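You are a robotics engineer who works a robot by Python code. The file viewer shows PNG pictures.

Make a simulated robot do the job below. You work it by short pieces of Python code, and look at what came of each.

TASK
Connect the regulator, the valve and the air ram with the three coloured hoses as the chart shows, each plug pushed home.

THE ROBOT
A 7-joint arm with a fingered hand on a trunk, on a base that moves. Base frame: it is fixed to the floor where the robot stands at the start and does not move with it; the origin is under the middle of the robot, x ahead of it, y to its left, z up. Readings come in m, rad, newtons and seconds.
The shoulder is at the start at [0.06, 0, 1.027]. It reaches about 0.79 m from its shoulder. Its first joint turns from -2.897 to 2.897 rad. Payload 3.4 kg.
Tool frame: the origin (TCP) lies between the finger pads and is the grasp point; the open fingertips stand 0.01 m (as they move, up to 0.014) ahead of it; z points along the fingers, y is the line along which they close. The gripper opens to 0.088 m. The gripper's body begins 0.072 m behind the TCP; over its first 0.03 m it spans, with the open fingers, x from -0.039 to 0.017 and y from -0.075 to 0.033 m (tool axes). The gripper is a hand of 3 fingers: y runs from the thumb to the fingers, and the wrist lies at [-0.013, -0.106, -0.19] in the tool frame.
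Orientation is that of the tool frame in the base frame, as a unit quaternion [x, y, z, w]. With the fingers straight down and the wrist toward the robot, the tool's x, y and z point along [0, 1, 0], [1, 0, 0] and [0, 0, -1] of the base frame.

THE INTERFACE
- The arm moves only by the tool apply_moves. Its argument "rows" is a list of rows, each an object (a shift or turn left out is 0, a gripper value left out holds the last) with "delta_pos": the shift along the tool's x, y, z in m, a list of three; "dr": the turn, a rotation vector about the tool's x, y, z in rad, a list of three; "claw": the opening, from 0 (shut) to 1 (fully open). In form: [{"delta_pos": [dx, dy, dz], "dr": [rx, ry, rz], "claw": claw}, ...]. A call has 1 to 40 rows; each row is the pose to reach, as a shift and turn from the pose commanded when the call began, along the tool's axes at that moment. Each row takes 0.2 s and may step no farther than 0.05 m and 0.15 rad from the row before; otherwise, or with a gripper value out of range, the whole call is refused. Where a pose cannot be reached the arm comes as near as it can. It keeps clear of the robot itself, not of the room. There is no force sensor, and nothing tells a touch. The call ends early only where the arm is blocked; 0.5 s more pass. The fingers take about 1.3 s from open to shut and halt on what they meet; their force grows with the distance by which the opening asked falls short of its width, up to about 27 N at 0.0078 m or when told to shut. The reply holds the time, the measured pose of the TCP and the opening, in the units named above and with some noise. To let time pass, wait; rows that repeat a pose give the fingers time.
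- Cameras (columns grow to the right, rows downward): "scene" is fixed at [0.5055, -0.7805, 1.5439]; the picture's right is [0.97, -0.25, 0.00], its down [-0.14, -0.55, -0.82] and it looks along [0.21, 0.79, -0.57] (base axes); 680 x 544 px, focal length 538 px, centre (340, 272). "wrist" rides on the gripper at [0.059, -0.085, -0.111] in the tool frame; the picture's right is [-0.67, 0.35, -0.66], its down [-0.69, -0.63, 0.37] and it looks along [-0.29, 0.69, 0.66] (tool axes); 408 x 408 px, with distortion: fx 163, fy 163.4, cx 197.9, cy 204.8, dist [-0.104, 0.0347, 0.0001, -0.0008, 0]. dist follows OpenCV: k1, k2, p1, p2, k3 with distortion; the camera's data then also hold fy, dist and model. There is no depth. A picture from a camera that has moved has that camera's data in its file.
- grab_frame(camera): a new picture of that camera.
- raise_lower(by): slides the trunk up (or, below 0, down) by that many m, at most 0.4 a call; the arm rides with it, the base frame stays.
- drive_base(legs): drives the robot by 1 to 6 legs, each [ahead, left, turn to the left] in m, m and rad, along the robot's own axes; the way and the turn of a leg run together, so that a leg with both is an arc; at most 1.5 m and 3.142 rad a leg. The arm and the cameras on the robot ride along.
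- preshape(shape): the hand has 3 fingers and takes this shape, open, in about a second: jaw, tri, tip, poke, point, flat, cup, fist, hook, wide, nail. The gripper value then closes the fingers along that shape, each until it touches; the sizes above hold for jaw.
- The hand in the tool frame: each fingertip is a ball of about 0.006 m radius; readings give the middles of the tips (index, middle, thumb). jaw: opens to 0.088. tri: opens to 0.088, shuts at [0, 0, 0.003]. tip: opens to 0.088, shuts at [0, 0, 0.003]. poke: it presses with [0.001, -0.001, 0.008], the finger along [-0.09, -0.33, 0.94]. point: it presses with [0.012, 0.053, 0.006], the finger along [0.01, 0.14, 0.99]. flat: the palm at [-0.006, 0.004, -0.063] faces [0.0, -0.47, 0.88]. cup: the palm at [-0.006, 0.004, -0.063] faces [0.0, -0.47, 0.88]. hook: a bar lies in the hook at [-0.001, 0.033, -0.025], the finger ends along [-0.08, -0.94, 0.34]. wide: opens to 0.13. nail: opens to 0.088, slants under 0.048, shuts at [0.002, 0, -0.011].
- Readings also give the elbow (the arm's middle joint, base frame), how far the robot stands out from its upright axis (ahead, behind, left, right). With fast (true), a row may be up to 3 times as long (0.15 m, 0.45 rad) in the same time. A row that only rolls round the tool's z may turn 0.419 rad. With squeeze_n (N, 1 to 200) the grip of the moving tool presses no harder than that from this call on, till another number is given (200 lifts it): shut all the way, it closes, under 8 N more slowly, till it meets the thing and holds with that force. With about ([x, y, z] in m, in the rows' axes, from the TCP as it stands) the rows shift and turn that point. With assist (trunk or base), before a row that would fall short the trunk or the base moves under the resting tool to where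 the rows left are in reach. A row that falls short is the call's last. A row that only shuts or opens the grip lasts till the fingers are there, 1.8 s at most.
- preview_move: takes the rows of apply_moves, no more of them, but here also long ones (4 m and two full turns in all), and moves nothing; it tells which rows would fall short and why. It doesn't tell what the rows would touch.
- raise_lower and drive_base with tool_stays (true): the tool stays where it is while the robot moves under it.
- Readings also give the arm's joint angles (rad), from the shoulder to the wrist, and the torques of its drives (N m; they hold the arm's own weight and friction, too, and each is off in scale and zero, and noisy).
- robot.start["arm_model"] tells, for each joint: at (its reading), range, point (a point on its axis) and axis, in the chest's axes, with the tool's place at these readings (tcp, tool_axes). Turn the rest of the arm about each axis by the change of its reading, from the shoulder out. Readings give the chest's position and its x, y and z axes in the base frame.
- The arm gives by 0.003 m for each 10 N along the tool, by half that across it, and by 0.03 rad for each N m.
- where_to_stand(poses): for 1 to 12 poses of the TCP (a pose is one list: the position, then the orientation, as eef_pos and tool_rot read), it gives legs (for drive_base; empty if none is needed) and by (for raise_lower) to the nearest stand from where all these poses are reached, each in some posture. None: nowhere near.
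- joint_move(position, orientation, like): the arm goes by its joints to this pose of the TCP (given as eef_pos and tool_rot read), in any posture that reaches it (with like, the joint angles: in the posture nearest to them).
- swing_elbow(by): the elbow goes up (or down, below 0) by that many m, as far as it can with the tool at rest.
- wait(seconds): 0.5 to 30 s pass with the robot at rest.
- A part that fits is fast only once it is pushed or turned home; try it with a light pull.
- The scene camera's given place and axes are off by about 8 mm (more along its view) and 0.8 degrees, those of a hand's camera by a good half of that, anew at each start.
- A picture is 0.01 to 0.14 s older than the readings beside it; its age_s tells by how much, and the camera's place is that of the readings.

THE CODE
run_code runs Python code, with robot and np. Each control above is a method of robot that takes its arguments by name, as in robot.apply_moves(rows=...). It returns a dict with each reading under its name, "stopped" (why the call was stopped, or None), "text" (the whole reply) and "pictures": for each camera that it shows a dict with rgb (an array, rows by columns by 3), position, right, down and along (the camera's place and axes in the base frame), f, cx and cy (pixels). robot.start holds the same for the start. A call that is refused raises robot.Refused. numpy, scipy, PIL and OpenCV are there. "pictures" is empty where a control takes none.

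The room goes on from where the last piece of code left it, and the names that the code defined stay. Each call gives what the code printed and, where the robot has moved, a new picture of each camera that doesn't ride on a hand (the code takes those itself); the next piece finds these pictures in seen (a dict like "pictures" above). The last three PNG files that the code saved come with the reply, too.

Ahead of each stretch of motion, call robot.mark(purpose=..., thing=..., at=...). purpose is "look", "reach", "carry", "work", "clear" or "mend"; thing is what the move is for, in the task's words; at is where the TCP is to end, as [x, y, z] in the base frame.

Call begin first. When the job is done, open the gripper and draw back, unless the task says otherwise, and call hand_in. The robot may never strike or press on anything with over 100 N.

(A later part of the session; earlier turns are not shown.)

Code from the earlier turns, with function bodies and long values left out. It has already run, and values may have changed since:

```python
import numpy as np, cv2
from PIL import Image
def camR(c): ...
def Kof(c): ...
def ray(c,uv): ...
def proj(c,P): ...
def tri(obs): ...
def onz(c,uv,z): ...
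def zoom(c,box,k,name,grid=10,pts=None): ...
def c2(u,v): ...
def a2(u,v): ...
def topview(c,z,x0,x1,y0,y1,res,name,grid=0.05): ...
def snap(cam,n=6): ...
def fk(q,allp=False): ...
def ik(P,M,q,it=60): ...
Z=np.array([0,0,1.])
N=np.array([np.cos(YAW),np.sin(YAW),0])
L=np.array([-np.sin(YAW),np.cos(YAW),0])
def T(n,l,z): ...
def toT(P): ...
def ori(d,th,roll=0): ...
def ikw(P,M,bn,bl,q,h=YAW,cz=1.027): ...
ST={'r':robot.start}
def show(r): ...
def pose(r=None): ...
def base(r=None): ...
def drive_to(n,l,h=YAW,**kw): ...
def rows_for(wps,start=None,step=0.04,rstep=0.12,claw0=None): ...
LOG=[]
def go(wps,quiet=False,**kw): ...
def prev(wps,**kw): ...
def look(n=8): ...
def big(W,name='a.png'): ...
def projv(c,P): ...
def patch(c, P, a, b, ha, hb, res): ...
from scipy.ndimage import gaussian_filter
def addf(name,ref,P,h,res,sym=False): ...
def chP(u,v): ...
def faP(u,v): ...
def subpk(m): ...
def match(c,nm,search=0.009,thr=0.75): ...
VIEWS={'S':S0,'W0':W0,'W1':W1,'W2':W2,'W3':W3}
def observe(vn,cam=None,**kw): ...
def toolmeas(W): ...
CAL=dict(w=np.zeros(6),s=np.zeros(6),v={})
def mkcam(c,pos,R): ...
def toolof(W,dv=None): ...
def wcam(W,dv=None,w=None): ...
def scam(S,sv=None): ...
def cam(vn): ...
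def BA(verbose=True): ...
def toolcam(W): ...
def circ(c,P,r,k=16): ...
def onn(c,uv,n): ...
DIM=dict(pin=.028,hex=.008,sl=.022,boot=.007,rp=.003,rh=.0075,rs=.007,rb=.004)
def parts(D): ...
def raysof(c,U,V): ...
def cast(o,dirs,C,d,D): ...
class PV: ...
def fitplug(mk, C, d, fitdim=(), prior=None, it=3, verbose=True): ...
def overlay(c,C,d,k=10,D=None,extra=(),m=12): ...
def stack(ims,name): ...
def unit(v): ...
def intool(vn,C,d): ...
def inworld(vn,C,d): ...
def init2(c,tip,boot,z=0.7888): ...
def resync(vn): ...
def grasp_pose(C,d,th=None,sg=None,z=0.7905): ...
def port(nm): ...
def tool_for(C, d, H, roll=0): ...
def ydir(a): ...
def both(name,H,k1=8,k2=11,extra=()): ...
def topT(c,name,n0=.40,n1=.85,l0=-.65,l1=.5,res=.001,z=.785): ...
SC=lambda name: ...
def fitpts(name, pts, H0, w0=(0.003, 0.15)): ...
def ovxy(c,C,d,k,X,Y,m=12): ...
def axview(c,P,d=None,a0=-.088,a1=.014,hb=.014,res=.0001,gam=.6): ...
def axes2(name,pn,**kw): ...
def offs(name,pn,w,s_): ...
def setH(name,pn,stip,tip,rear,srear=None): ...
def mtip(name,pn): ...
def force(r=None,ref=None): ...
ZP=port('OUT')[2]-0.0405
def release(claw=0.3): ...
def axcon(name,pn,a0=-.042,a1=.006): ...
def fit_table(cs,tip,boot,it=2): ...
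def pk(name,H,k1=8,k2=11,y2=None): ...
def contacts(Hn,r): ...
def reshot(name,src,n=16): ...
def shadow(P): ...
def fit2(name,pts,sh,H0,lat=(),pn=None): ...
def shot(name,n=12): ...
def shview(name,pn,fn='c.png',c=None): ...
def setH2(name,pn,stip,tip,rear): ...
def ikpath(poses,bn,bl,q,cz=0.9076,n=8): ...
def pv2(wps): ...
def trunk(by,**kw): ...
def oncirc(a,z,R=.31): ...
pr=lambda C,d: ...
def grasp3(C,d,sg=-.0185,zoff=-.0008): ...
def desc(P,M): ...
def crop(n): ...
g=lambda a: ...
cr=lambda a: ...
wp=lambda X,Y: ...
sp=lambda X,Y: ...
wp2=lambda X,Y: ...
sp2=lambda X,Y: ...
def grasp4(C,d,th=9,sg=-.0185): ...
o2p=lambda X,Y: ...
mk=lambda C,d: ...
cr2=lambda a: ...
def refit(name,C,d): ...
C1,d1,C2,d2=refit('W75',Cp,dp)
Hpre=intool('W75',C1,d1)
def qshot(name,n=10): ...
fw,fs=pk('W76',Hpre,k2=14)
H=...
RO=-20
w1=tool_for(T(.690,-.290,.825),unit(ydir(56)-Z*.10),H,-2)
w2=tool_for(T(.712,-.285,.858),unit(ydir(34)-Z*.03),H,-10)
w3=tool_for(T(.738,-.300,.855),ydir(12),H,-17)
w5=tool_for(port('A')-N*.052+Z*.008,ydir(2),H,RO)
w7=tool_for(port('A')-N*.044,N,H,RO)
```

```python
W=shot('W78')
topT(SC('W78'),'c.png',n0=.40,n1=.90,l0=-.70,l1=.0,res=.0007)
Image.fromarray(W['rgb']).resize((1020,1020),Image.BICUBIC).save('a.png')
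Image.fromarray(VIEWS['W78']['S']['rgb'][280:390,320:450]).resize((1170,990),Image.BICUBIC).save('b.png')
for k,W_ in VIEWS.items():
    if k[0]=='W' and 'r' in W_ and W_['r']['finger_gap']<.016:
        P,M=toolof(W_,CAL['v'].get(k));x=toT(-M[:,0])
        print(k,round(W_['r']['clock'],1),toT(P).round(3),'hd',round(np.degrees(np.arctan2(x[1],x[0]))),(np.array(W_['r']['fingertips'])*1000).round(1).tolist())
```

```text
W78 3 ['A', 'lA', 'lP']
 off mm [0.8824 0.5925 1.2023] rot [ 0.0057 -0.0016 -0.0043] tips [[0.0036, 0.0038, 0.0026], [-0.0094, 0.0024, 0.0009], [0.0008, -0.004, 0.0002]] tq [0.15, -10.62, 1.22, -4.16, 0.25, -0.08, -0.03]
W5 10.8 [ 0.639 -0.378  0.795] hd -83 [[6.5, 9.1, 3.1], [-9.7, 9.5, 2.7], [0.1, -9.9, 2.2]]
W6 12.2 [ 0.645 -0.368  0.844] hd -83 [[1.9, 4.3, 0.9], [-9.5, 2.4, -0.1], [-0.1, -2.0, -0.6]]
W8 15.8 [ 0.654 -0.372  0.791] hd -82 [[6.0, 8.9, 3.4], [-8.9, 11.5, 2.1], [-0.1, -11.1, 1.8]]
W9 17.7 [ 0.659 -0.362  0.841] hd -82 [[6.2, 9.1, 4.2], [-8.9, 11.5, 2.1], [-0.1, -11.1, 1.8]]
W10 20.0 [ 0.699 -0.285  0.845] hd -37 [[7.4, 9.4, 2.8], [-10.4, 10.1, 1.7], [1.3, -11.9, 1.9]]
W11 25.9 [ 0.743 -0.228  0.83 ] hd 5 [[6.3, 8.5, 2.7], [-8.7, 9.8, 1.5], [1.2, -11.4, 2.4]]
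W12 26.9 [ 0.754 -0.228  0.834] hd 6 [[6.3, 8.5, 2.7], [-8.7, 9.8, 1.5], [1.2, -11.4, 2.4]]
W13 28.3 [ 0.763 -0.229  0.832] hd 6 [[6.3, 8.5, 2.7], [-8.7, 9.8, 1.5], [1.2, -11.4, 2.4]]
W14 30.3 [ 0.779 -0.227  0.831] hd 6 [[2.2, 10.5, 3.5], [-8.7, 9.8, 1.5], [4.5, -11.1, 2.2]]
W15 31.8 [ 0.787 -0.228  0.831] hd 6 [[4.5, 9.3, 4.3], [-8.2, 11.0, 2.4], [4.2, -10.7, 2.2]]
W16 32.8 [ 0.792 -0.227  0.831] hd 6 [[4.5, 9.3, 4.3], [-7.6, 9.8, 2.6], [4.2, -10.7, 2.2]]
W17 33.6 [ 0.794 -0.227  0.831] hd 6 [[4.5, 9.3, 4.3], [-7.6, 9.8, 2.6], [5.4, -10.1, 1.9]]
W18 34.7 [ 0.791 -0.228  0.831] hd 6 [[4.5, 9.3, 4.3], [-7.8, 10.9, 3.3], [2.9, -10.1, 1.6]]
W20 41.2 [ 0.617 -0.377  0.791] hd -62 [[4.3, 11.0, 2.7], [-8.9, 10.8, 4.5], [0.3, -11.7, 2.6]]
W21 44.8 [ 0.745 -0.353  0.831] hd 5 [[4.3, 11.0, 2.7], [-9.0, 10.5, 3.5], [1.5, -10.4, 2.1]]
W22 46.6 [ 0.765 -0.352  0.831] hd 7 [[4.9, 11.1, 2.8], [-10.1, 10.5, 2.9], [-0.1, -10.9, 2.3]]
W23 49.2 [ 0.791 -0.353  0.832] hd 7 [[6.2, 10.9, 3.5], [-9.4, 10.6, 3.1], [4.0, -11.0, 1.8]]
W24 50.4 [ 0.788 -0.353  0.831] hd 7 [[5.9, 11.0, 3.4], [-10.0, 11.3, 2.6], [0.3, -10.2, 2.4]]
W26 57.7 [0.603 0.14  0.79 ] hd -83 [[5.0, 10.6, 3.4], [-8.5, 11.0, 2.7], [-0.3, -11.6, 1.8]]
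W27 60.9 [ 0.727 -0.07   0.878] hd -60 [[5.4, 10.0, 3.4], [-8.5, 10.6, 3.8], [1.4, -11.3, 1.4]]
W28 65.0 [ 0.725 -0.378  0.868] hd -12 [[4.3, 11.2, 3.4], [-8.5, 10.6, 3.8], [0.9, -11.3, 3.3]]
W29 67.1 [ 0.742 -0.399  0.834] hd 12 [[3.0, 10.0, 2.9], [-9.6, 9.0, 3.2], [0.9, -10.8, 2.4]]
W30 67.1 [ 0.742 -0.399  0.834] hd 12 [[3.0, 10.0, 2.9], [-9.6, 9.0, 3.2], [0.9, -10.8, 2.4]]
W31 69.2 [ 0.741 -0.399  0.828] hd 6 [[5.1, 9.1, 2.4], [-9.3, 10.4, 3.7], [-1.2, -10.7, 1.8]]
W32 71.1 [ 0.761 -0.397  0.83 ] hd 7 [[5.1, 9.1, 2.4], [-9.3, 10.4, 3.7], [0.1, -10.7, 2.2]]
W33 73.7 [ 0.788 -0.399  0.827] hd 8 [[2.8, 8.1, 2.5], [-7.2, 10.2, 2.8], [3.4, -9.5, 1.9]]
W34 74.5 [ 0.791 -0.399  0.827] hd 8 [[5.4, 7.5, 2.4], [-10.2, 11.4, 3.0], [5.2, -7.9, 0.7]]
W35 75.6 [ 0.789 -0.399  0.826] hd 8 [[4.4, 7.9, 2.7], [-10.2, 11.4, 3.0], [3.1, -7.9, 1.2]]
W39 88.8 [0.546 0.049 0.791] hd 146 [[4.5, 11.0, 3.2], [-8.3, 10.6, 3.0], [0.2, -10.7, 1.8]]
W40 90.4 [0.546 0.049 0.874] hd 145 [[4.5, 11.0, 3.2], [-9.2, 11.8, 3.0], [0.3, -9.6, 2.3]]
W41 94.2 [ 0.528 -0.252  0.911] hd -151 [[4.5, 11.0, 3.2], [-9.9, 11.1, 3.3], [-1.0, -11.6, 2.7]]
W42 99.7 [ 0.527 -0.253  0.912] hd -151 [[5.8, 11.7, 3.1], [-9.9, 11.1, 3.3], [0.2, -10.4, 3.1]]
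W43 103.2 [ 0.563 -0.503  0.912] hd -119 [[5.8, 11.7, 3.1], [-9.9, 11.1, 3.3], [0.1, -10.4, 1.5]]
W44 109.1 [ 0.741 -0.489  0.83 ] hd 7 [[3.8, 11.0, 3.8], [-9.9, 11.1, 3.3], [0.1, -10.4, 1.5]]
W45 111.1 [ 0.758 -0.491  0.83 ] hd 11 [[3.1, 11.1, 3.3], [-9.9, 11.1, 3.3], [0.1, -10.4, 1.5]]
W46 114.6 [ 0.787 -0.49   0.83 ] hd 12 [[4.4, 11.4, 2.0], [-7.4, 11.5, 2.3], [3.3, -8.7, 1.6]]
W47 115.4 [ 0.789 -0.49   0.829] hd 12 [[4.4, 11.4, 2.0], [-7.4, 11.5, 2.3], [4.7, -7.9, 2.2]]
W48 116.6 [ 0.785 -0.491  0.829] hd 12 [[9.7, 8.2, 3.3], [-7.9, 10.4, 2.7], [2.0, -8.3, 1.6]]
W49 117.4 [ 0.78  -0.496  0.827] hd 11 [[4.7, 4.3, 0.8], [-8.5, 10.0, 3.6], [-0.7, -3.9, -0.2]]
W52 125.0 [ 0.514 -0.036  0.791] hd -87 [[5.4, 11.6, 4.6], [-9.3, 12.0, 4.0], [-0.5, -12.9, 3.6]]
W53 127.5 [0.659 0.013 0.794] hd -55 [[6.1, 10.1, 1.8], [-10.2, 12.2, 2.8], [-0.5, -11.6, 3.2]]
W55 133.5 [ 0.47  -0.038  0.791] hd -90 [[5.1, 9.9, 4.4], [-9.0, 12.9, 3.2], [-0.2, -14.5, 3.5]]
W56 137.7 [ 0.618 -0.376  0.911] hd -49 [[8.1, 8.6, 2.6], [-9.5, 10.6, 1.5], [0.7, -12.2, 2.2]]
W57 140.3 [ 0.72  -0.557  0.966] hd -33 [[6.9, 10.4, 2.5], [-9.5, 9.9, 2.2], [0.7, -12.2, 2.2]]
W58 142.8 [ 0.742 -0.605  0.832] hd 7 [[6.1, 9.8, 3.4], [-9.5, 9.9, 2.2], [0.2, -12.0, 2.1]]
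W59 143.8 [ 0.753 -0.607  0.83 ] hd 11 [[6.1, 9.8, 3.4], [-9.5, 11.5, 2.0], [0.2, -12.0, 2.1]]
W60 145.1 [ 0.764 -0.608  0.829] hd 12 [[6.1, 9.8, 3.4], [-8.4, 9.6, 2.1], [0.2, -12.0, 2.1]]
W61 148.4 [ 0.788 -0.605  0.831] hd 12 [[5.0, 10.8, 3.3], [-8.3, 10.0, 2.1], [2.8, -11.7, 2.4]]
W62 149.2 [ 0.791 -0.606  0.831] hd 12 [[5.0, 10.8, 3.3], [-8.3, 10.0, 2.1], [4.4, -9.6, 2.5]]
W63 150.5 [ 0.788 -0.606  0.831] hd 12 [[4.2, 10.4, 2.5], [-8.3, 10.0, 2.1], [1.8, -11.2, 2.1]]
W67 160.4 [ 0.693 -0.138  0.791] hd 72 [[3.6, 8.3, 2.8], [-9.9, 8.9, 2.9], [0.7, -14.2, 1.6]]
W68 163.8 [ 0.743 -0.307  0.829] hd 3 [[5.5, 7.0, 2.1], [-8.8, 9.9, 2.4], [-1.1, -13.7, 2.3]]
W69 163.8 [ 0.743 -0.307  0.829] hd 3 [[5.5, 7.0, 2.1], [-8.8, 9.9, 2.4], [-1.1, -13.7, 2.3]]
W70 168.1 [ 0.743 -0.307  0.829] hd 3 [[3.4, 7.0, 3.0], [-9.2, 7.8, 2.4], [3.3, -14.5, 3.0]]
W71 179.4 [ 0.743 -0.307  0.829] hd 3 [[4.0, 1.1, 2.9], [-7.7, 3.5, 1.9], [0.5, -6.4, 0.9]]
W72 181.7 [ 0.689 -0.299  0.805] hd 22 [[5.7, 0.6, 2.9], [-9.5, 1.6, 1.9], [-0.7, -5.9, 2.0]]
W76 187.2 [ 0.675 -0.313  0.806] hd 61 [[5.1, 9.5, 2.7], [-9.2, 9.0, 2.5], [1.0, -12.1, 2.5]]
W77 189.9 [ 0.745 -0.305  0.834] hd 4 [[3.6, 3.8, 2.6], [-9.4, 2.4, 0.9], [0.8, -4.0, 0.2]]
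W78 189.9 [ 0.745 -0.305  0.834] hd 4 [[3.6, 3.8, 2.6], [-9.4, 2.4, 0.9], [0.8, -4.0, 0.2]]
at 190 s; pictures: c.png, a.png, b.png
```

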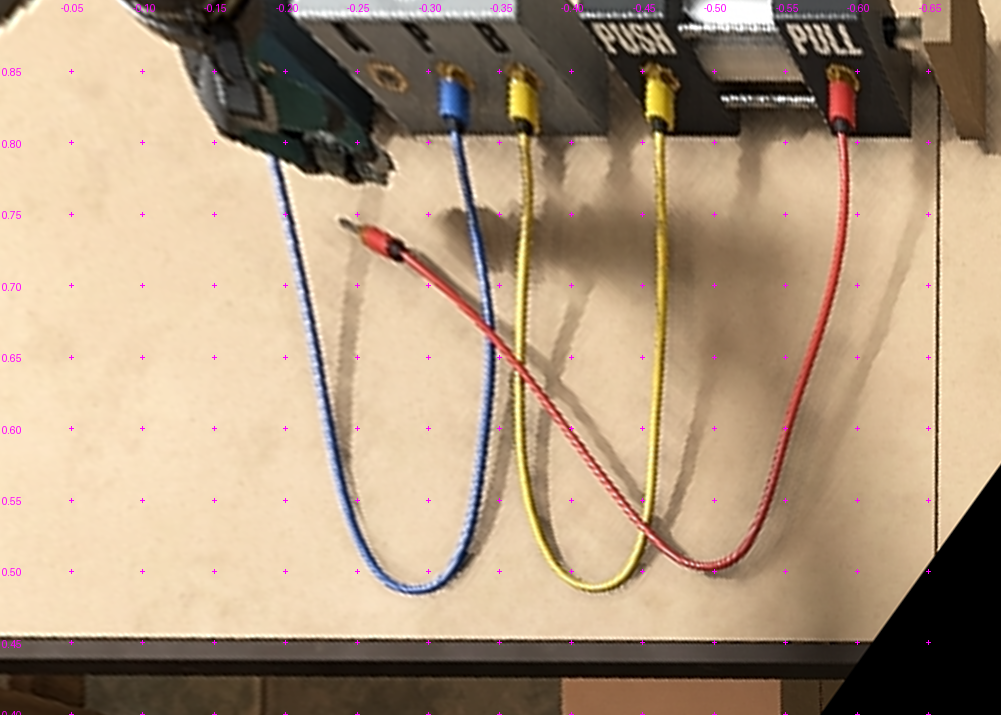

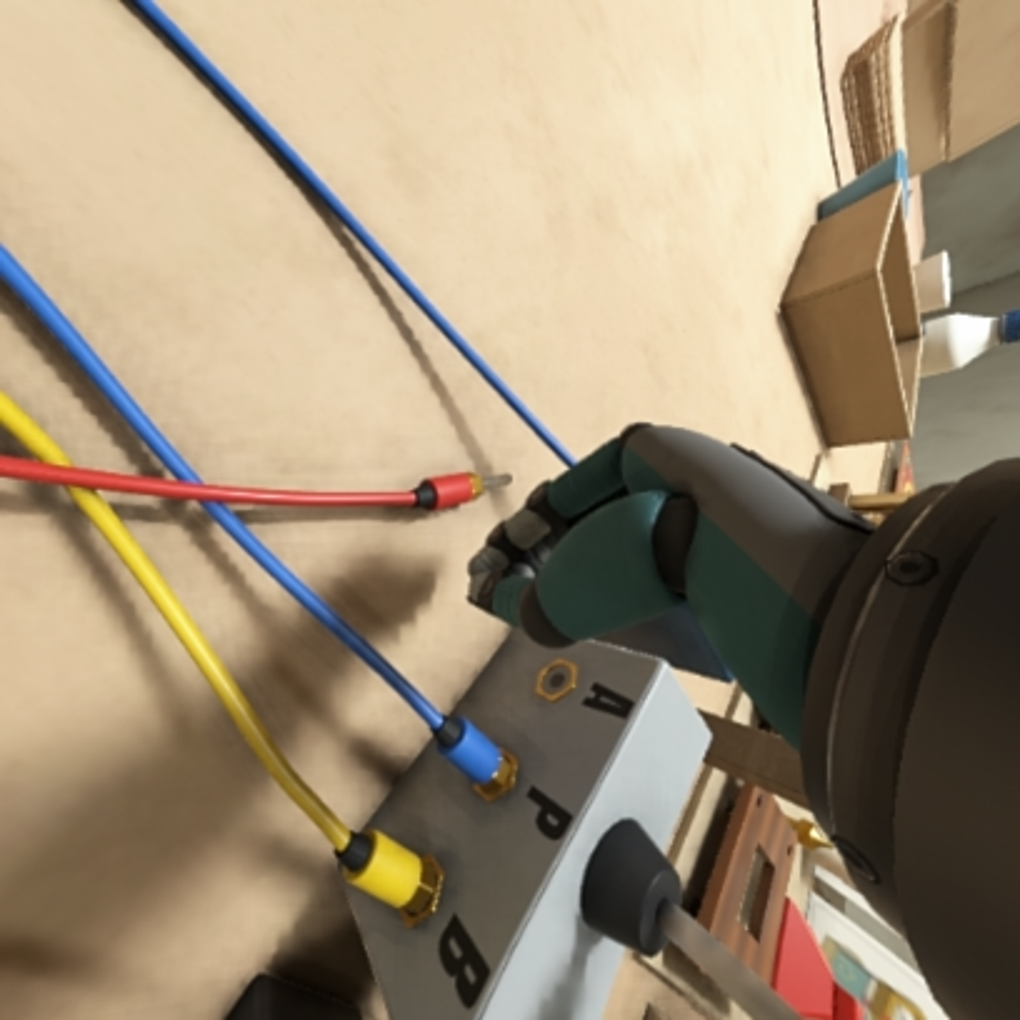

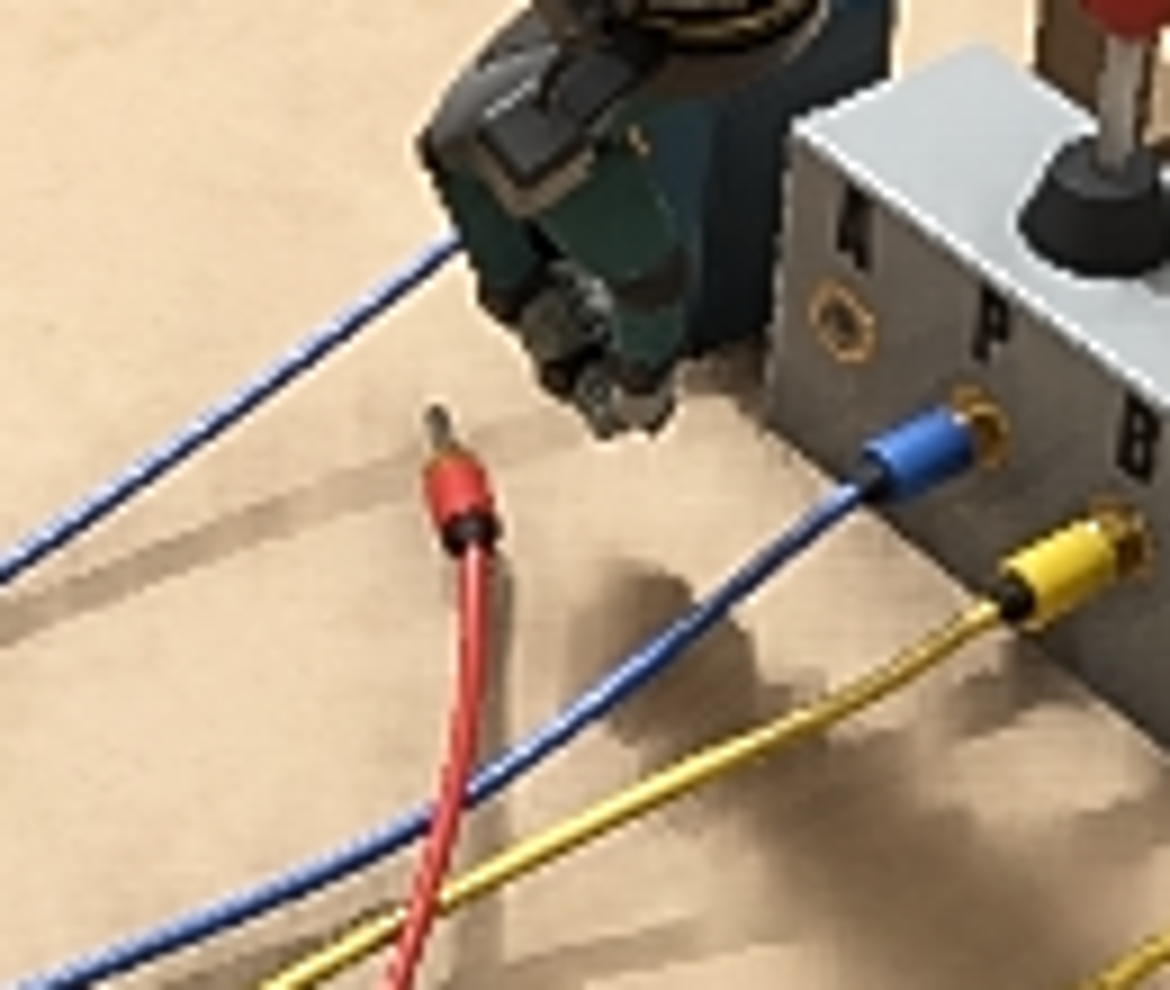

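```python
rows=[]
for r in LOG:
    q=np.array(r['joint angles']);p_,m_,pts,axs=fk(q,True);CA=np.array(r['chest axes'])
    a7=axs[6]@CA;M=pose(r)[1]
    gq=[np.cross(M[:,i],-Z)@a7 for i in range(3)]
    rows.append((r['clock'],r['finger_gap'],r['joint torques'][6],toT(pose(r)[0])[0],q[6],*gq))
rows=np.array(rows)
free=(rows[:,1]>.02)
A=np.c_[np.ones(free.sum()),rows[free,5:8]];co=np.linalg.lstsq(A,rows[free,2],rcond=1e-2)[0];print(co,np.std(rows[free,2]-A@co),free.sum())
dq=np.r_[0,np.diff(rows[:,4])]
for rw,d_ in zip(rows,dq):
    if rw[3]<.77: print('%.1f gap %.3f n %.3f dq7 %+.2f res %+.3f'%(rw[0],rw[1],rw[3],d_,rw[2]-np.r_[1,rw[5:8]]@co))
p_,m_,pts,axs=fk(np.array(ST['r']['joint angles']),True);print('axis7 in tool',m_.T@axs[6],m_.T@(pts[6]-p_),m_.T@(pts[5]-p_))
```

```text
[ 0.0272  0.0194 -0.0131  0.0098] 0.031239443272037495 20
7.1 gap 0.030 n 0.652 dq7 +0.00 res -0.020
8.3 gap 0.026 n 0.640 dq7 -0.49 res -0.019
9.1 gap 0.026 n 0.639 dq7 -0.06 res -0.019
10.8 gap 0.007 n 0.639 dq7 +0.00 res +0.041
12.2 gap 0.008 n 0.646 dq7 +0.17 res -0.029
14.2 gap 0.026 n 0.653 dq7 -0.44 res -0.048
15.8 gap 0.011 n 0.653 dq7 -0.01 res -0.008
17.7 gap 0.010 n 0.659 dq7 +0.28 res +0.062
20.0 gap 0.009 n 0.700 dq7 -0.34 res -0.066
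25.9 gap 0.009 n 0.743 dq7 -0.60 res -0.067
26.9 gap 0.009 n 0.754 dq7 -0.02 res -0.067
28.3 gap 0.009 n 0.764 dq7 -0.01 res -0.097
35.9 gap 0.024 n 0.767 dq7 +0.05 res +0.023
38.8 gap 0.025 n 0.617 dq7 +0.01 res +0.032
41.2 gap 0.010 n 0.617 dq7 -0.24 res +0.002
44.8 gap 0.009 n 0.745 dq7 -0.02 res -0.078
46.6 gap 0.009 n 0.765 dq7 -0.02 res +0.022
51.7 gap 0.024 n 0.764 dq7 +0.04 res +0.012
55.1 gap 0.024 n 0.601 dq7 +2.74 res +0.032
57.7 gap 0.011 n 0.603 dq7 +0.08 res -0.098
60.9 gap 0.009 n 0.727 dq7 -1.08 res -0.049
65.0 gap 0.008 n 0.725 dq7 -1.25 res -0.067
67.1 gap 0.008 n 0.742 dq7 -0.63 res +0.007
69.2 gap 0.008 n 0.742 dq7 -0.06 res -0.087
71.1 gap 0.008 n 0.761 dq7 -0.00 res -0.017
79.6 gap 0.024 n 0.621 dq7 +1.60 res +0.032
86.5 gap 0.024 n 0.542 dq7 +2.13 res +0.032
88.8 gap 0.010 n 0.547 dq7 +0.03 res -0.028
94.2 gap 0.008 n 0.528 dq7 -1.22 res +0.052
101.4 gap 0.009 n 0.562 dq7 -0.08 res +0.012
109.1 gap 0.009 n 0.743 dq7 -1.99 res -0.089
111.1 gap 0.009 n 0.758 dq7 -0.11 res -0.019
112.3 gap 0.009 n 0.767 dq7 -0.01 res -0.209
119.4 gap 0.027 n 0.754 dq7 +0.09 res -0.009
123.1 gap 0.025 n 0.516 dq7 +3.00 res +0.012
125.0 gap 0.007 n 0.514 dq7 +0.10 res -0.017
127.5 gap 0.009 n 0.660 dq7 -0.99 res +0.062
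129.4 gap 0.028 n 0.660 dq7 -0.02 res -0.038
131.3 gap 0.027 n 0.470 dq7 +1.06 res -0.028
133.5 gap 0.013 n 0.470 dq7 +0.06 res +0.002
137.7 gap 0.011 n 0.618 dq7 -2.34 res -0.052
140.3 gap 0.011 n 0.720 dq7 -0.61 res -0.046
142.8 gap 0.012 n 0.742 dq7 -0.60 res -0.110
143.8 gap 0.012 n 0.753 dq7 -0.06 res -0.122
145.1 gap 0.012 n 0.764 dq7 -0.02 res -0.132
153.2 gap 0.026 n 0.707 dq7 -0.19 res +0.042
157.8 gap 0.026 n 0.695 dq7 -0.52 res -0.026
158.9 gap 0.026 n 0.695 dq7 -0.02 res -0.026
160.4 gap 0.009 n 0.695 dq7 +0.00 res +0.004
163.8 gap 0.008 n 0.744 dq7 +0.75 res +0.036
181.7 gap 0.000 n 0.691 dq7 -0.51 res -0.019
183.7 gap 0.020 n 0.680 dq7 -0.24 res +0.034
185.2 gap 0.029 n 0.674 dq7 -0.15 res -0.035
185.7 gap 0.029 n 0.677 dq7 +0.00 res +0.064
187.2 gap 0.010 n 0.677 dq7 +0.00 res +0.014
189.9 gap 0.004 n 0.746 dq7 +0.82 res -0.054
axis7 in tool [-0.      0.6018  0.7986] [-0.0127 -0.0638 -0.1339] [-0.0127 -0.106  -0.1899]
at 190 s; pictures: none, as the robot has not moved
```

```python
ims=[]
for k in('W72','W71','W65','W78'):
    c=cam(k);v=unit(c['position']-port('A'));print(k,toT(v),np.linalg.norm(c['position']-port('A')))
    im=patch(c,port('A'),-L,-Z,.014,.014,.00007).astype(float)
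    lo,hi=np.percentile(im,[.5,99.5]);im=(np.clip((im-lo)/(hi-lo),0,1)*255).astype('u1').copy()
    for r_ in(.003,.005,.007): cv2.ellipse(im,(200,200),(int(r_/.00007),)*2,0,-15,15,(0,255,0),1);cv2.ellipse(im,(200,200),(int(r_/.00007),)*2,0,165,195,(0,255,0),1);cv2.ellipse(im,(200,200),(int(r_/.00007),)*2,0,80,100,(0,255,0),1);cv2.ellipse(im,(200,200),(int(r_/.00007),)*2,0,260,280,(0,255,0),1)
    ims.append(im)
Image.fromarray(np.vstack([np.hstack(ims[:2]),np.hstack(ims[2:])])).save('a.png')
Image.fromarray(np.hstack([np.array(Image.fromarray(VIEWS['W72']['rgb'][325:370,237:282]).resize((630,630),Image.LANCZOS)),np.array(Image.fromarray(VIEWS['W73']['rgb'][320:385,270:335]).resize((630,630),Image.LANCZOS))])).save('b.png')
```

```text
W72 [-0.7755 -0.4641  0.4279] 0.19643718657869086
W71 [-0.6986 -0.2014  0.6866] 0.1880029763526117
W65 [-0.5913 -0.2037  0.7803] 0.2681612467506615
W78 [-0.7026 -0.2406  0.6696] 0.1910847993434881
at 190 s; pictures: a.png, b.png
```

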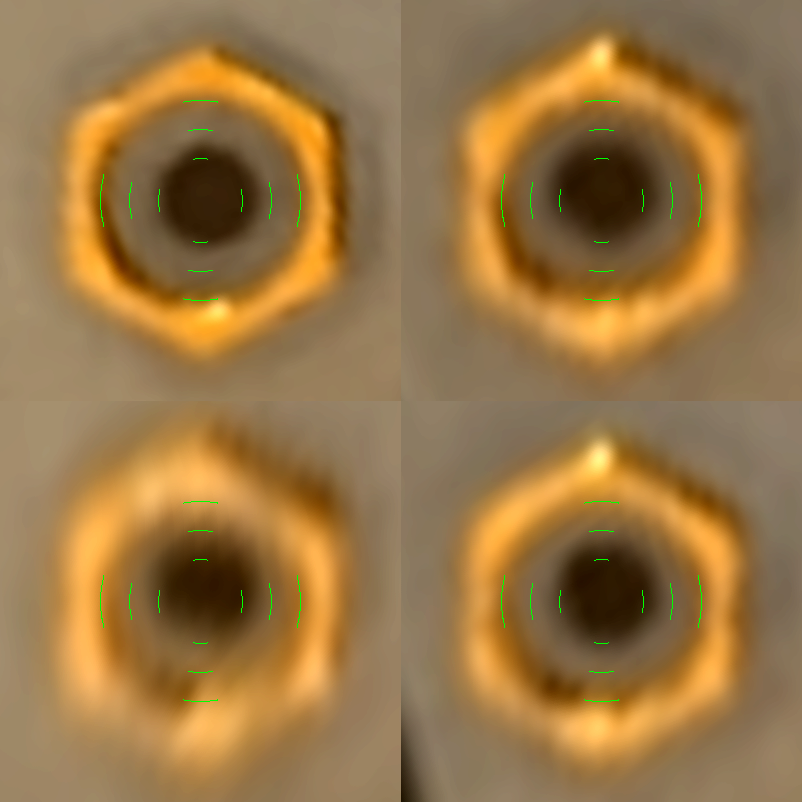

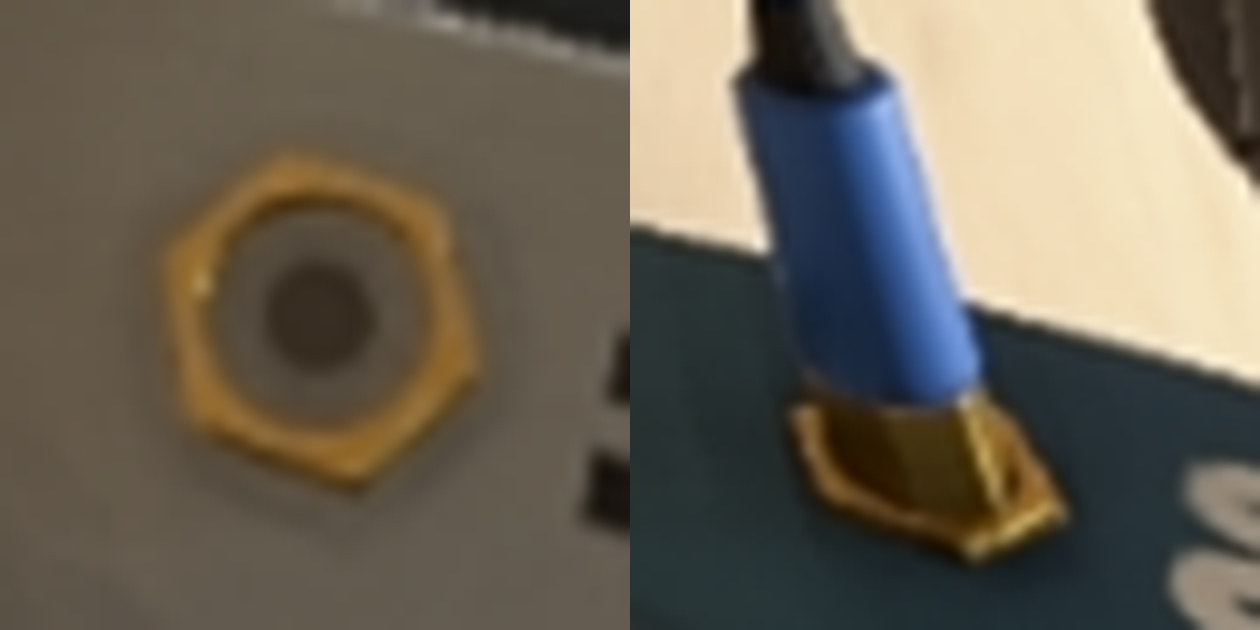

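```python
Hg=(np.array([.01,.06,.02]),unit([-.5,.85,0]))
Hl=fitpts('W78',[('w',-.037,wp2(416,496),.6),('w',-.030,wp2(431,494),.6),('w',-.004,wp2(475,486),1.),('w',.028,wp2(508,479),.7),('s',-.030,sp2(470,527),.8),('s',-.004,sp2(450,468),.8),('s',.028,sp2(435,415),.6)],Hg,w0=(.05,2.))
Cw,dw=inworld('W78',*Hl);print(toT(Cw),toT(dw),toT(Cw+dw*.029))
m=np.zeros((408,408),'u1');cv2.fillPoly(m,[np.array([[185,222],[200,204],[212,193],[225,185],[260,185],[260,260],[185,260]],np.int32)],1);ex78=m>0
mk=lambda C,d:[PV(cam('W78'),C,d,excl=ex78),PV(SC('W78'),C,d)]
C1,d1,_=fitplug(mk,Cw,dw)
print(toT(C1),toT(d1),toT(C1+d1*.029),np.degrees(np.arctan2(d1@L,d1@N)),np.degrees(np.arcsin(d1[2])))
stack([overlay(cam('W78'),C1,d1,10),overlay(SC('W78'),C1,d1,14)],'b.png')
```

```text
res [ 1.1  0.1 -0.7 -0.2 -2.   0.   0.7 -0.2 -0.1 -0.4  0.5  0.7  0.1 -0.3  0.2 -0.1  0.  -0.   0. ]
[ 0.7305 -0.263   0.7927] [ 0.4977  0.8269 -0.2617] [ 0.7449 -0.239   0.7851]
rms [np.float64(11.0), np.float64(20.7)] sd mm [0.0292 0.0468 0.0698 0.0342 0.0419] {}
[ 0.7313 -0.2626  0.7892] [ 0.4932  0.8356 -0.2418] [ 0.7456 -0.2384  0.7822] 59.448346247953566 -13.990974074688365
at 190 s; pictures: b.png
```

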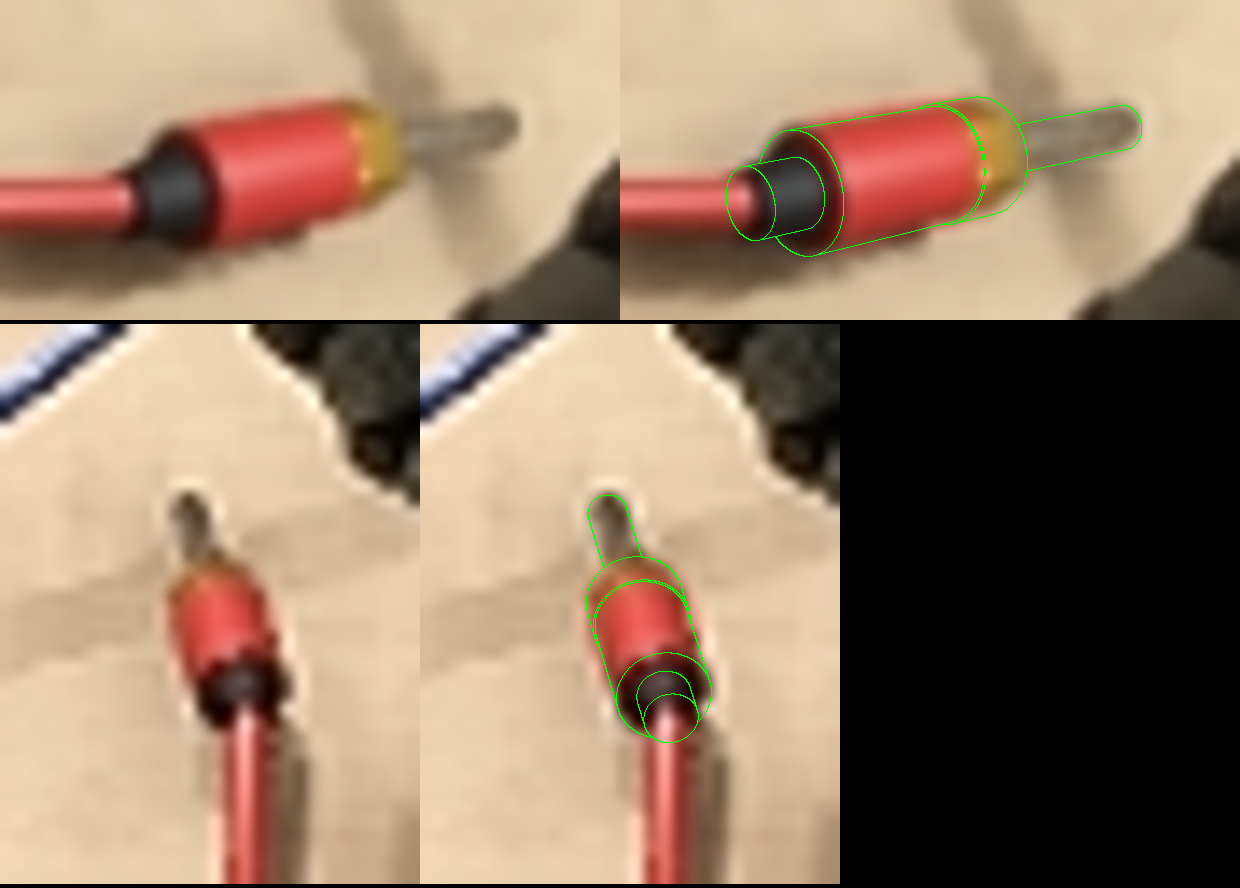

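```python
pr=lambda C,d:np.array([((C+d*.029)[2]-(ZP-.0042))/.0005*150])
C1,d1,_=fitplug(mk,Cw,dw,prior=pr)
print(toT(C1),toT(d1),toT(C1+d1*.029),np.degrees(np.arctan2(d1@L,d1@N)),np.degrees(np.arcsin(d1[2])))
def caps(a,b,r,n=8): return [(np.array(a)+(np.array(b)-np.array(a))*t,r) for t in np.linspace(0,1,n)]
HAND=caps([-.0127,-.055,-.122],[-.0127,-.106,-.19],.031)+[(np.array([-.0127,-.106,-.19]),.042)]+caps([-.004,.016,-.066],[-.0127,-.04,-.105],.021)+caps([-.005,-.04,-.085],[0,-.043,-.045],.016)+caps([0,-.043,-.045],[0,-.018,0],.009)+caps([-.013,.03,-.055],[-.011,.04,-.024],.0095)+caps([-.011,.04,-.024],[-.009,.016,0],.008)+[(np.array([.062,-.092,-.118]),.02)]
def boxd(p,lo,hi): return np.linalg.norm(np.maximum(0,np.maximum(np.array(lo)-p,p-np.array(hi))))
def clear(P,M):
    o={}
    for c,r in HAND:
        p=toT(P+M@c)
        ds={'lever':np.linalg.norm(p-np.array([.839,-.354,np.clip(p[2],.87,.94)]))-.011,
            'knob':np.hypot(max(0,np.hypot(p[0]-.836,p[1]+.231)-.019),max(0,p[2]-.913)),
            'valve':boxd(p,[.807,-.425,.78],[.87,-.283,.875]),'reg':boxd(p,[.807,-.256,.78],[.865,-.203,.877]),
            'Pplug':boxd(p,[.77,-.361,.823],[.807,-.347,.837]),'OUTplug':boxd(p,[.77,-.236,.823],[.807,-.222,.837]),'table':p[2]-.782}
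        for k,v in ds.items(): o[k]=min(o.get(k,9),v-r)
    return {k:int(round(v*1000)) for k,v in o.items()}
def grasp5(C,d,th=9,sg=-.020,roll=-7,zt=.0016):
    M=ori(d,th,roll);return C+d*sg-M@np.array([0,-0.0012,zt]),M
for ro in(0,-7,-12):
    G=grasp5(C1,d1,roll=ro);print(ro,toT(G[0]),clear(*G))
print('earlier W73',clear(*toolof(VIEWS['W73'],CAL['v']['W73'])),'\nW23',clear(*toolof(VIEWS['W23'],CAL['v']['W23'])),'\nW17',clear(*toolof(VIEWS['W17'],CAL['v']['W17'])))
H9=(np.array([-.020,-.0015,.005]),unit([-.987,-.02,.158]))
for ro in(-20,-30,-40): print(ro,clear(*tool_for(port('A')+N*.004,N,H9,ro)))
```

```text
rms [np.float64(11.5), np.float64(23.3)] sd mm [0.0279 0.0462 0.0327 0.0287 0.0348] {}
[ 0.7301 -0.2642  0.7926] [ 0.4923  0.8358 -0.2432] [ 0.7444 -0.24    0.7855] 59.50349884430632 -14.07500651030453
0 [ 0.7193 -0.2802  0.7991] {'lever': 14, 'knob': 31, 'valve': 22, 'reg': 29, 'Pplug': 34, 'OUTplug': 46, 'table': 8}
-7 [ 0.7191 -0.2801  0.7989] {'lever': 37, 'knob': 35, 'valve': 34, 'reg': 36, 'Pplug': 40, 'OUTplug': 46, 'table': 6}
-12 [ 0.719  -0.2801  0.7988] {'lever': 54, 'knob': 41, 'valve': 41, 'reg': 42, 'Pplug': 44, 'OUTplug': 45, 'table': 5}
earlier W73 {'lever': 34, 'knob': 94, 'valve': 59, 'reg': 82, 'Pplug': 47, 'OUTplug': 89, 'table': 3} 
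W23 {'lever': 19, 'knob': 49, 'valve': 0, 'reg': 32, 'Pplug': -1, 'OUTplug': 56, 'table': 34} 
W17 {'lever': 94, 'knob': 11, 'valve': 29, 'reg': -3, 'Pplug': 95, 'OUTplug': -1, 'table': 35}
-20 {'lever': 29, 'knob': 22, 'valve': 1, 'reg': 3, 'Pplug': 14, 'OUTplug': 16, 'table': 38}
-30 {'lever': 37, 'knob': 20, 'valve': 1, 'reg': 2, 'Pplug': 15, 'OUTplug': 13, 'table': 35}
-40 {'lever': 43, 'knob': 18, 'valve': 1, 'reg': 2, 'Pplug': 18, 'OUTplug': 8, 'table': 32}
at 190 s; pictures: none, as the robot has not moved
```

```python
Cp,dp=C1,d1
G=grasp5(Cp,dp,roll=-7)
resync('W78')
wps=[(T(.728,-.290,.838),ori(unit(ydir(32)-Z*.12),9,-13),.3),(G[0]+Z*.022,G[1],.3),(G[0]+Z*.006,G[1],.3,.01),(G[0],G[1],.3)]
pv2(wps);print([clear(*w[:2]) for w in wps[:2]])
robot.mark(purpose='mend',thing='last red hose plug',at=[float(v) for v in G[0]])
go(wps)
W=shot('W79')
C1,d1,C2,d2=refit('W79',Cp,dp)
both('W79',intool('W79',C1,d1),k2=14)
```

```text
7 every row is in reach

[{'lever': 63, 'knob': 78, 'valve': 49, 'reg': 73, 'Pplug': 44, 'OUTplug': 48, 'table': 45}, {'lever': 48, 'knob': 43, 'valve': 37, 'reg': 49, 'Pplug': 48, 'OUTplug': 53, 'table': 28}]
t 193.2 stop None TCP(T) [ 0.7196 -0.2818  0.7986] gap 0.0258 q [ 0.16  1.34  0.32  0.43 -0.14  1.9  -2.61] base [0.2536, -0.1681, 0.38]
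  err(T) mm [ 0.4504 -1.7055 -0.3043] rot [-0.0047  0.0024 -0.0013] rows 13
W79 1 ['lOUT']
 off mm [-0.5663 -0.9287 -0.0734] rot [-0.0041  0.0027  0.0002] tips [[0.0051, 0.0182, 0.0037], [-0.0088, 0.0194, 0.0031], [0.0008, -0.0189, 0.0017]] tq [-0.06, -12.38, 0.92, -3.86, 0.09, 0.25, 0.05]
rms [np.float64(10.3), np.float64(18.3)] sd mm [0.0556 0.0483 0.0738 0.0554 0.0751] {}
[ 0.7318 -0.2626  0.7893] [ 0.4999  0.834  -0.2336] (array([-0.0051, -0.0014,  0.0049]), array([-0.9897, -0.0095,  0.1428]))
rms [np.float64(10.1)] sd mm [0.1525 0.1009 0.1728 0.1186 0.1598] {}
[ 0.7319 -0.2619  0.7894] [ 0.5011  0.8376 -0.2176] (array([-0.0057, -0.0012,  0.0051]), array([-0.9919, -0.0107,  0.1266]))
at 193 s; pictures: scene, b.png
```

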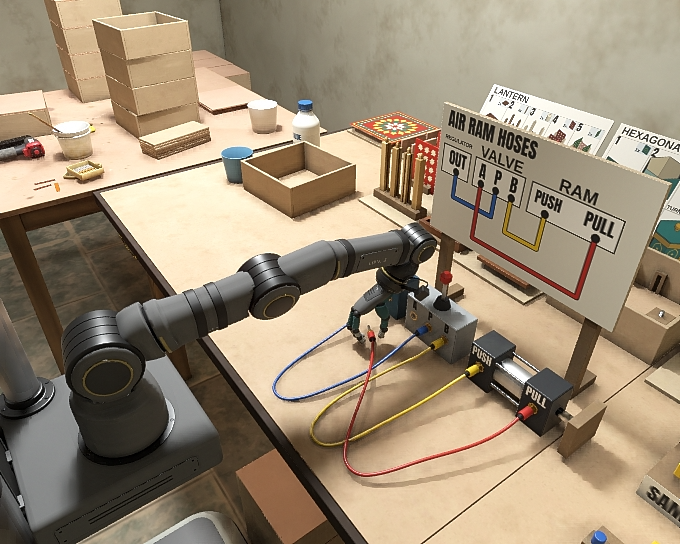

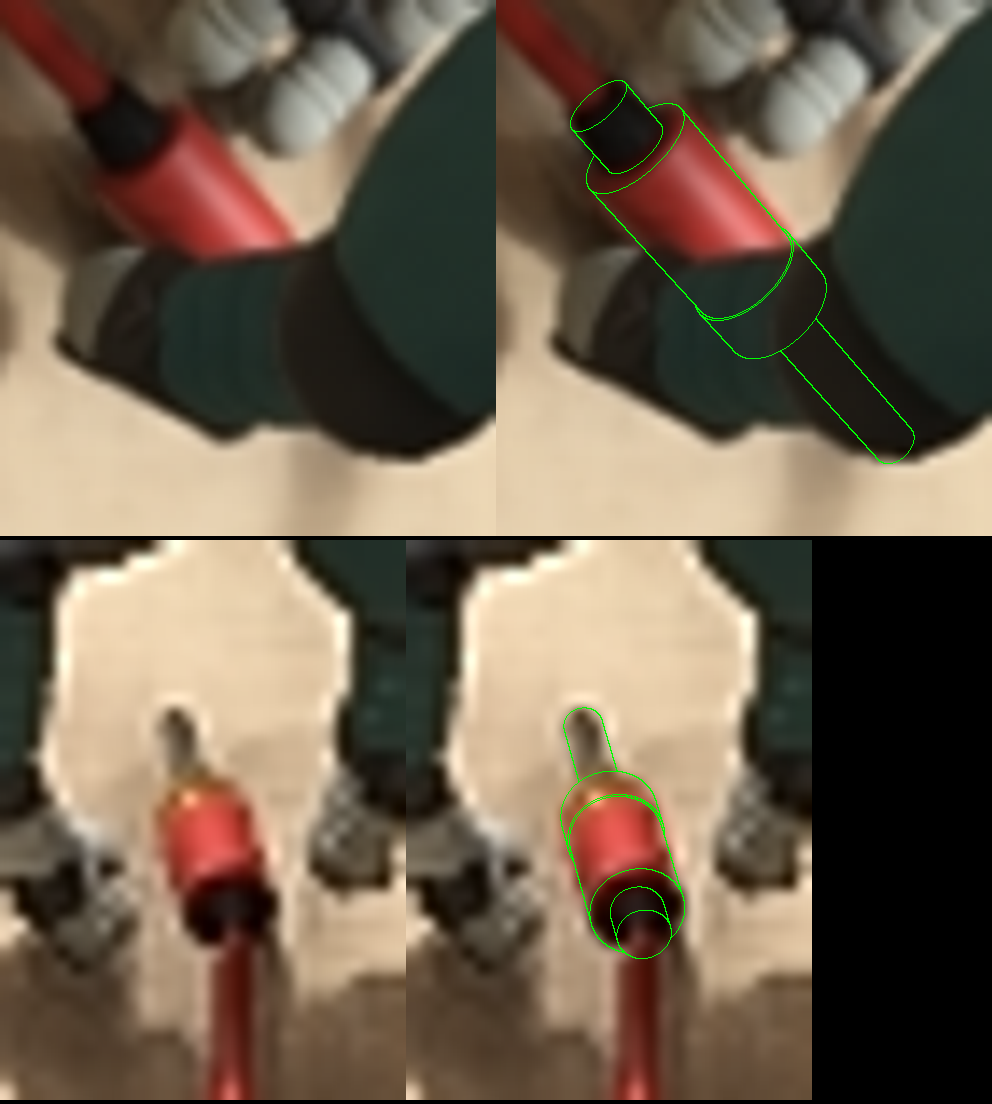

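```python
c=cam('W79');e=projv(c,np.array([C1+d1*DIM['pin'],C1-d1*.037]));x0,y0=np.floor(e.min(0)-12).astype(int)
m=np.zeros((408,408),'u1')
cv2.fillPoly(m,[np.array([o2p(*p) for p in[(40,245),(130,236),(210,245),(320,228),(345,150),(600,150),(600,600),(40,600)]],np.int32)],1)
cv2.circle(m,o2p(215,35),6,1,-1);cv2.circle(m,o2p(300,105),6,1,-1);ex=m>0
C1,d1,C2,d2=refit('W79',C1,d1)
Cp=C1*.7+C2*.3;dp=unit(d1*.7+d2*.3)
G=grasp5(Cp,dp,th=9,sg=-.020,roll=-6,zt=.0016)
resync('W79');print(toT(G[0]-ST['cmd'][0])*1000,clear(*G))
go([G+(.3,)])
W=shot('W80')
C1,d1,C2,d2=refit('W80',Cp,dp)
both('W80',intool('W80',C1,d1),k2=14)
```

```text
rms [np.float64(9.1), np.float64(18.3)] sd mm [0.0547 0.0478 0.0722 0.056  0.0649] {}
[ 0.7319 -0.2625  0.7892] [ 0.4984  0.8354 -0.2316] (array([-0.0052, -0.0014,  0.005 ]), array([-0.99  , -0.0078,  0.1406]))
rms [np.float64(9.0)] sd mm [0.148  0.1229 0.1681 0.151  0.1892] {}
[ 0.7316 -0.2619  0.7888] [ 0.499   0.836  -0.2281] (array([-0.0056, -0.0009,  0.0055]), array([-0.9905, -0.0084,  0.1371]))
[ 2.1214  2.8336 -3.6654] {'lever': 31, 'knob': 33, 'valve': 29, 'reg': 32, 'Pplug': 39, 'OUTplug': 44, 'table': 3}
t 194.2 stop None TCP(T) [ 0.7217 -0.2788  0.7952] gap 0.0258 q [ 0.13  1.45  0.33  0.23 -0.13  1.99 -2.62] base [0.2536, -0.1681, 0.38]
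  err(T) mm [ 1.0309 -0.5758  0.0346] rot [ 0.0016 -0.001   0.0006] rows 1
W80 1 ['lOUT']
 off mm [-0.3281  0.1719 -0.1834] rot [ 0.0013 -0.0011  0.0004] tips [[0.0051, 0.0182, 0.0037], [-0.0088, 0.0194, 0.0031], [0.0008, -0.0189, 0.0017]] tq [-0.03, -12.58, 0.65, -4.01, 0.09, 0.32, 0.03]
rms [np.float64(12.6), np.float64(19.3)] sd mm [0.0619 0.0411 0.0687 0.0673 0.0658] {}
[ 0.7326 -0.2621  0.788 ] [ 0.5111  0.8238 -0.2454] (array([-0.0022, -0.0018,  0.0025]), array([-0.9845, -0.0152,  0.1748]))
rms [np.float64(5.2)] sd mm [0.167  0.2042 0.3571 0.2605 0.3578] {}
[ 0.7377 -0.2651  0.7798] [ 0.759   0.6057 -0.2389] (array([-0.0039, -0.0009,  0.0106]), array([-0.9185, -0.3372,  0.2064]))
at 194 s; pictures: scene, b.png
```

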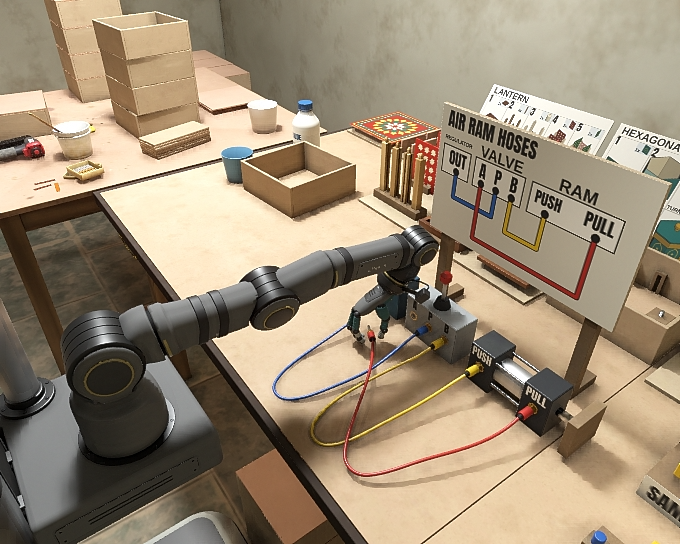

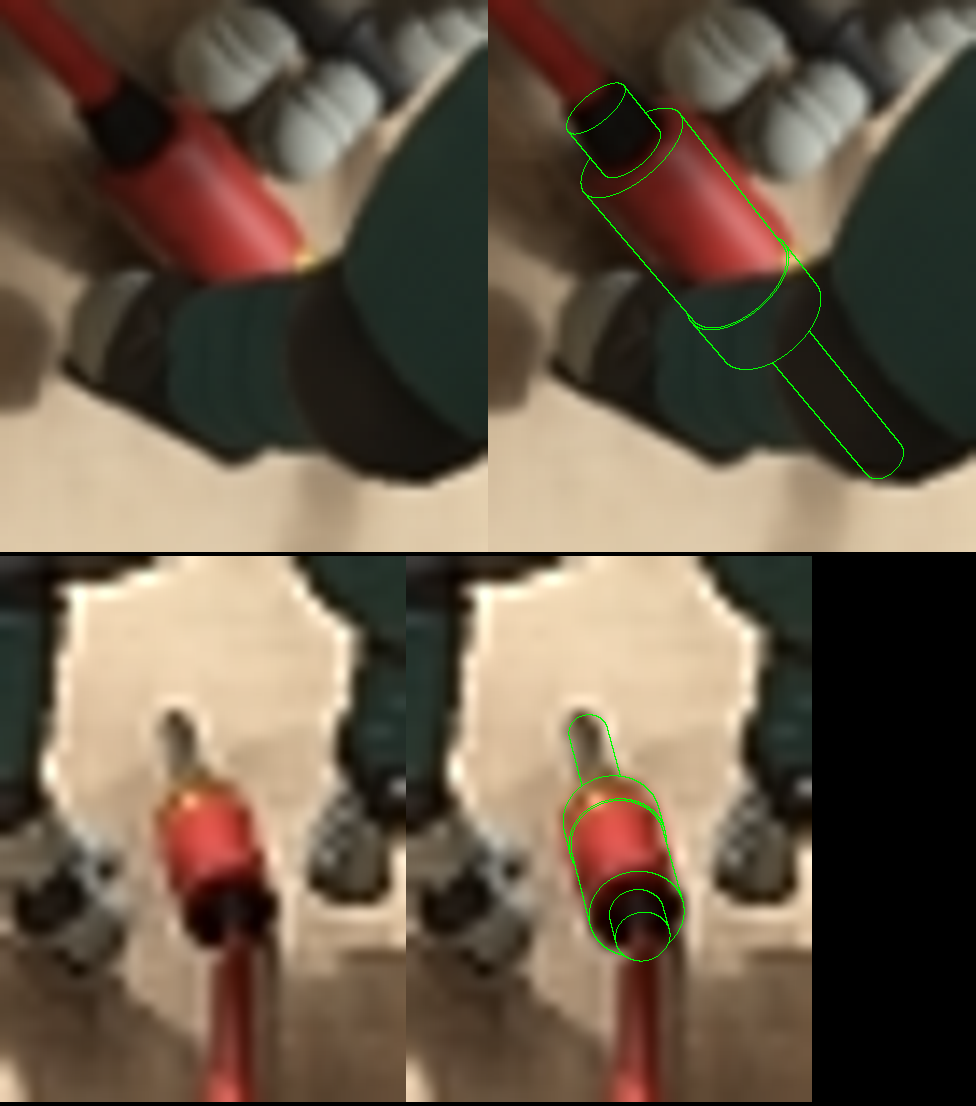

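```python
Hp=intool('W80',Cp,dp);print(Hp,Hp[0]-Hp[1]*.02)
both('W80',Hp,k2=14)
im=np.array(Image.open('b.png'));Image.fromarray(g(im)).save('b.png')
Image.fromarray(np.vstack([np.hstack([cr2(VIEWS[k]['rgb']) for k in ks]) for ks in(('W80','W75','W74'),('W57','W21','W44'))])).save('c.png')
```

```text
(array([-0.0197, -0.0016,  0.0046]), array([-0.9874, -0.0001,  0.1581])) [ 0.     -0.0016  0.0015]
at 194 s; pictures: b.png, c.png
```

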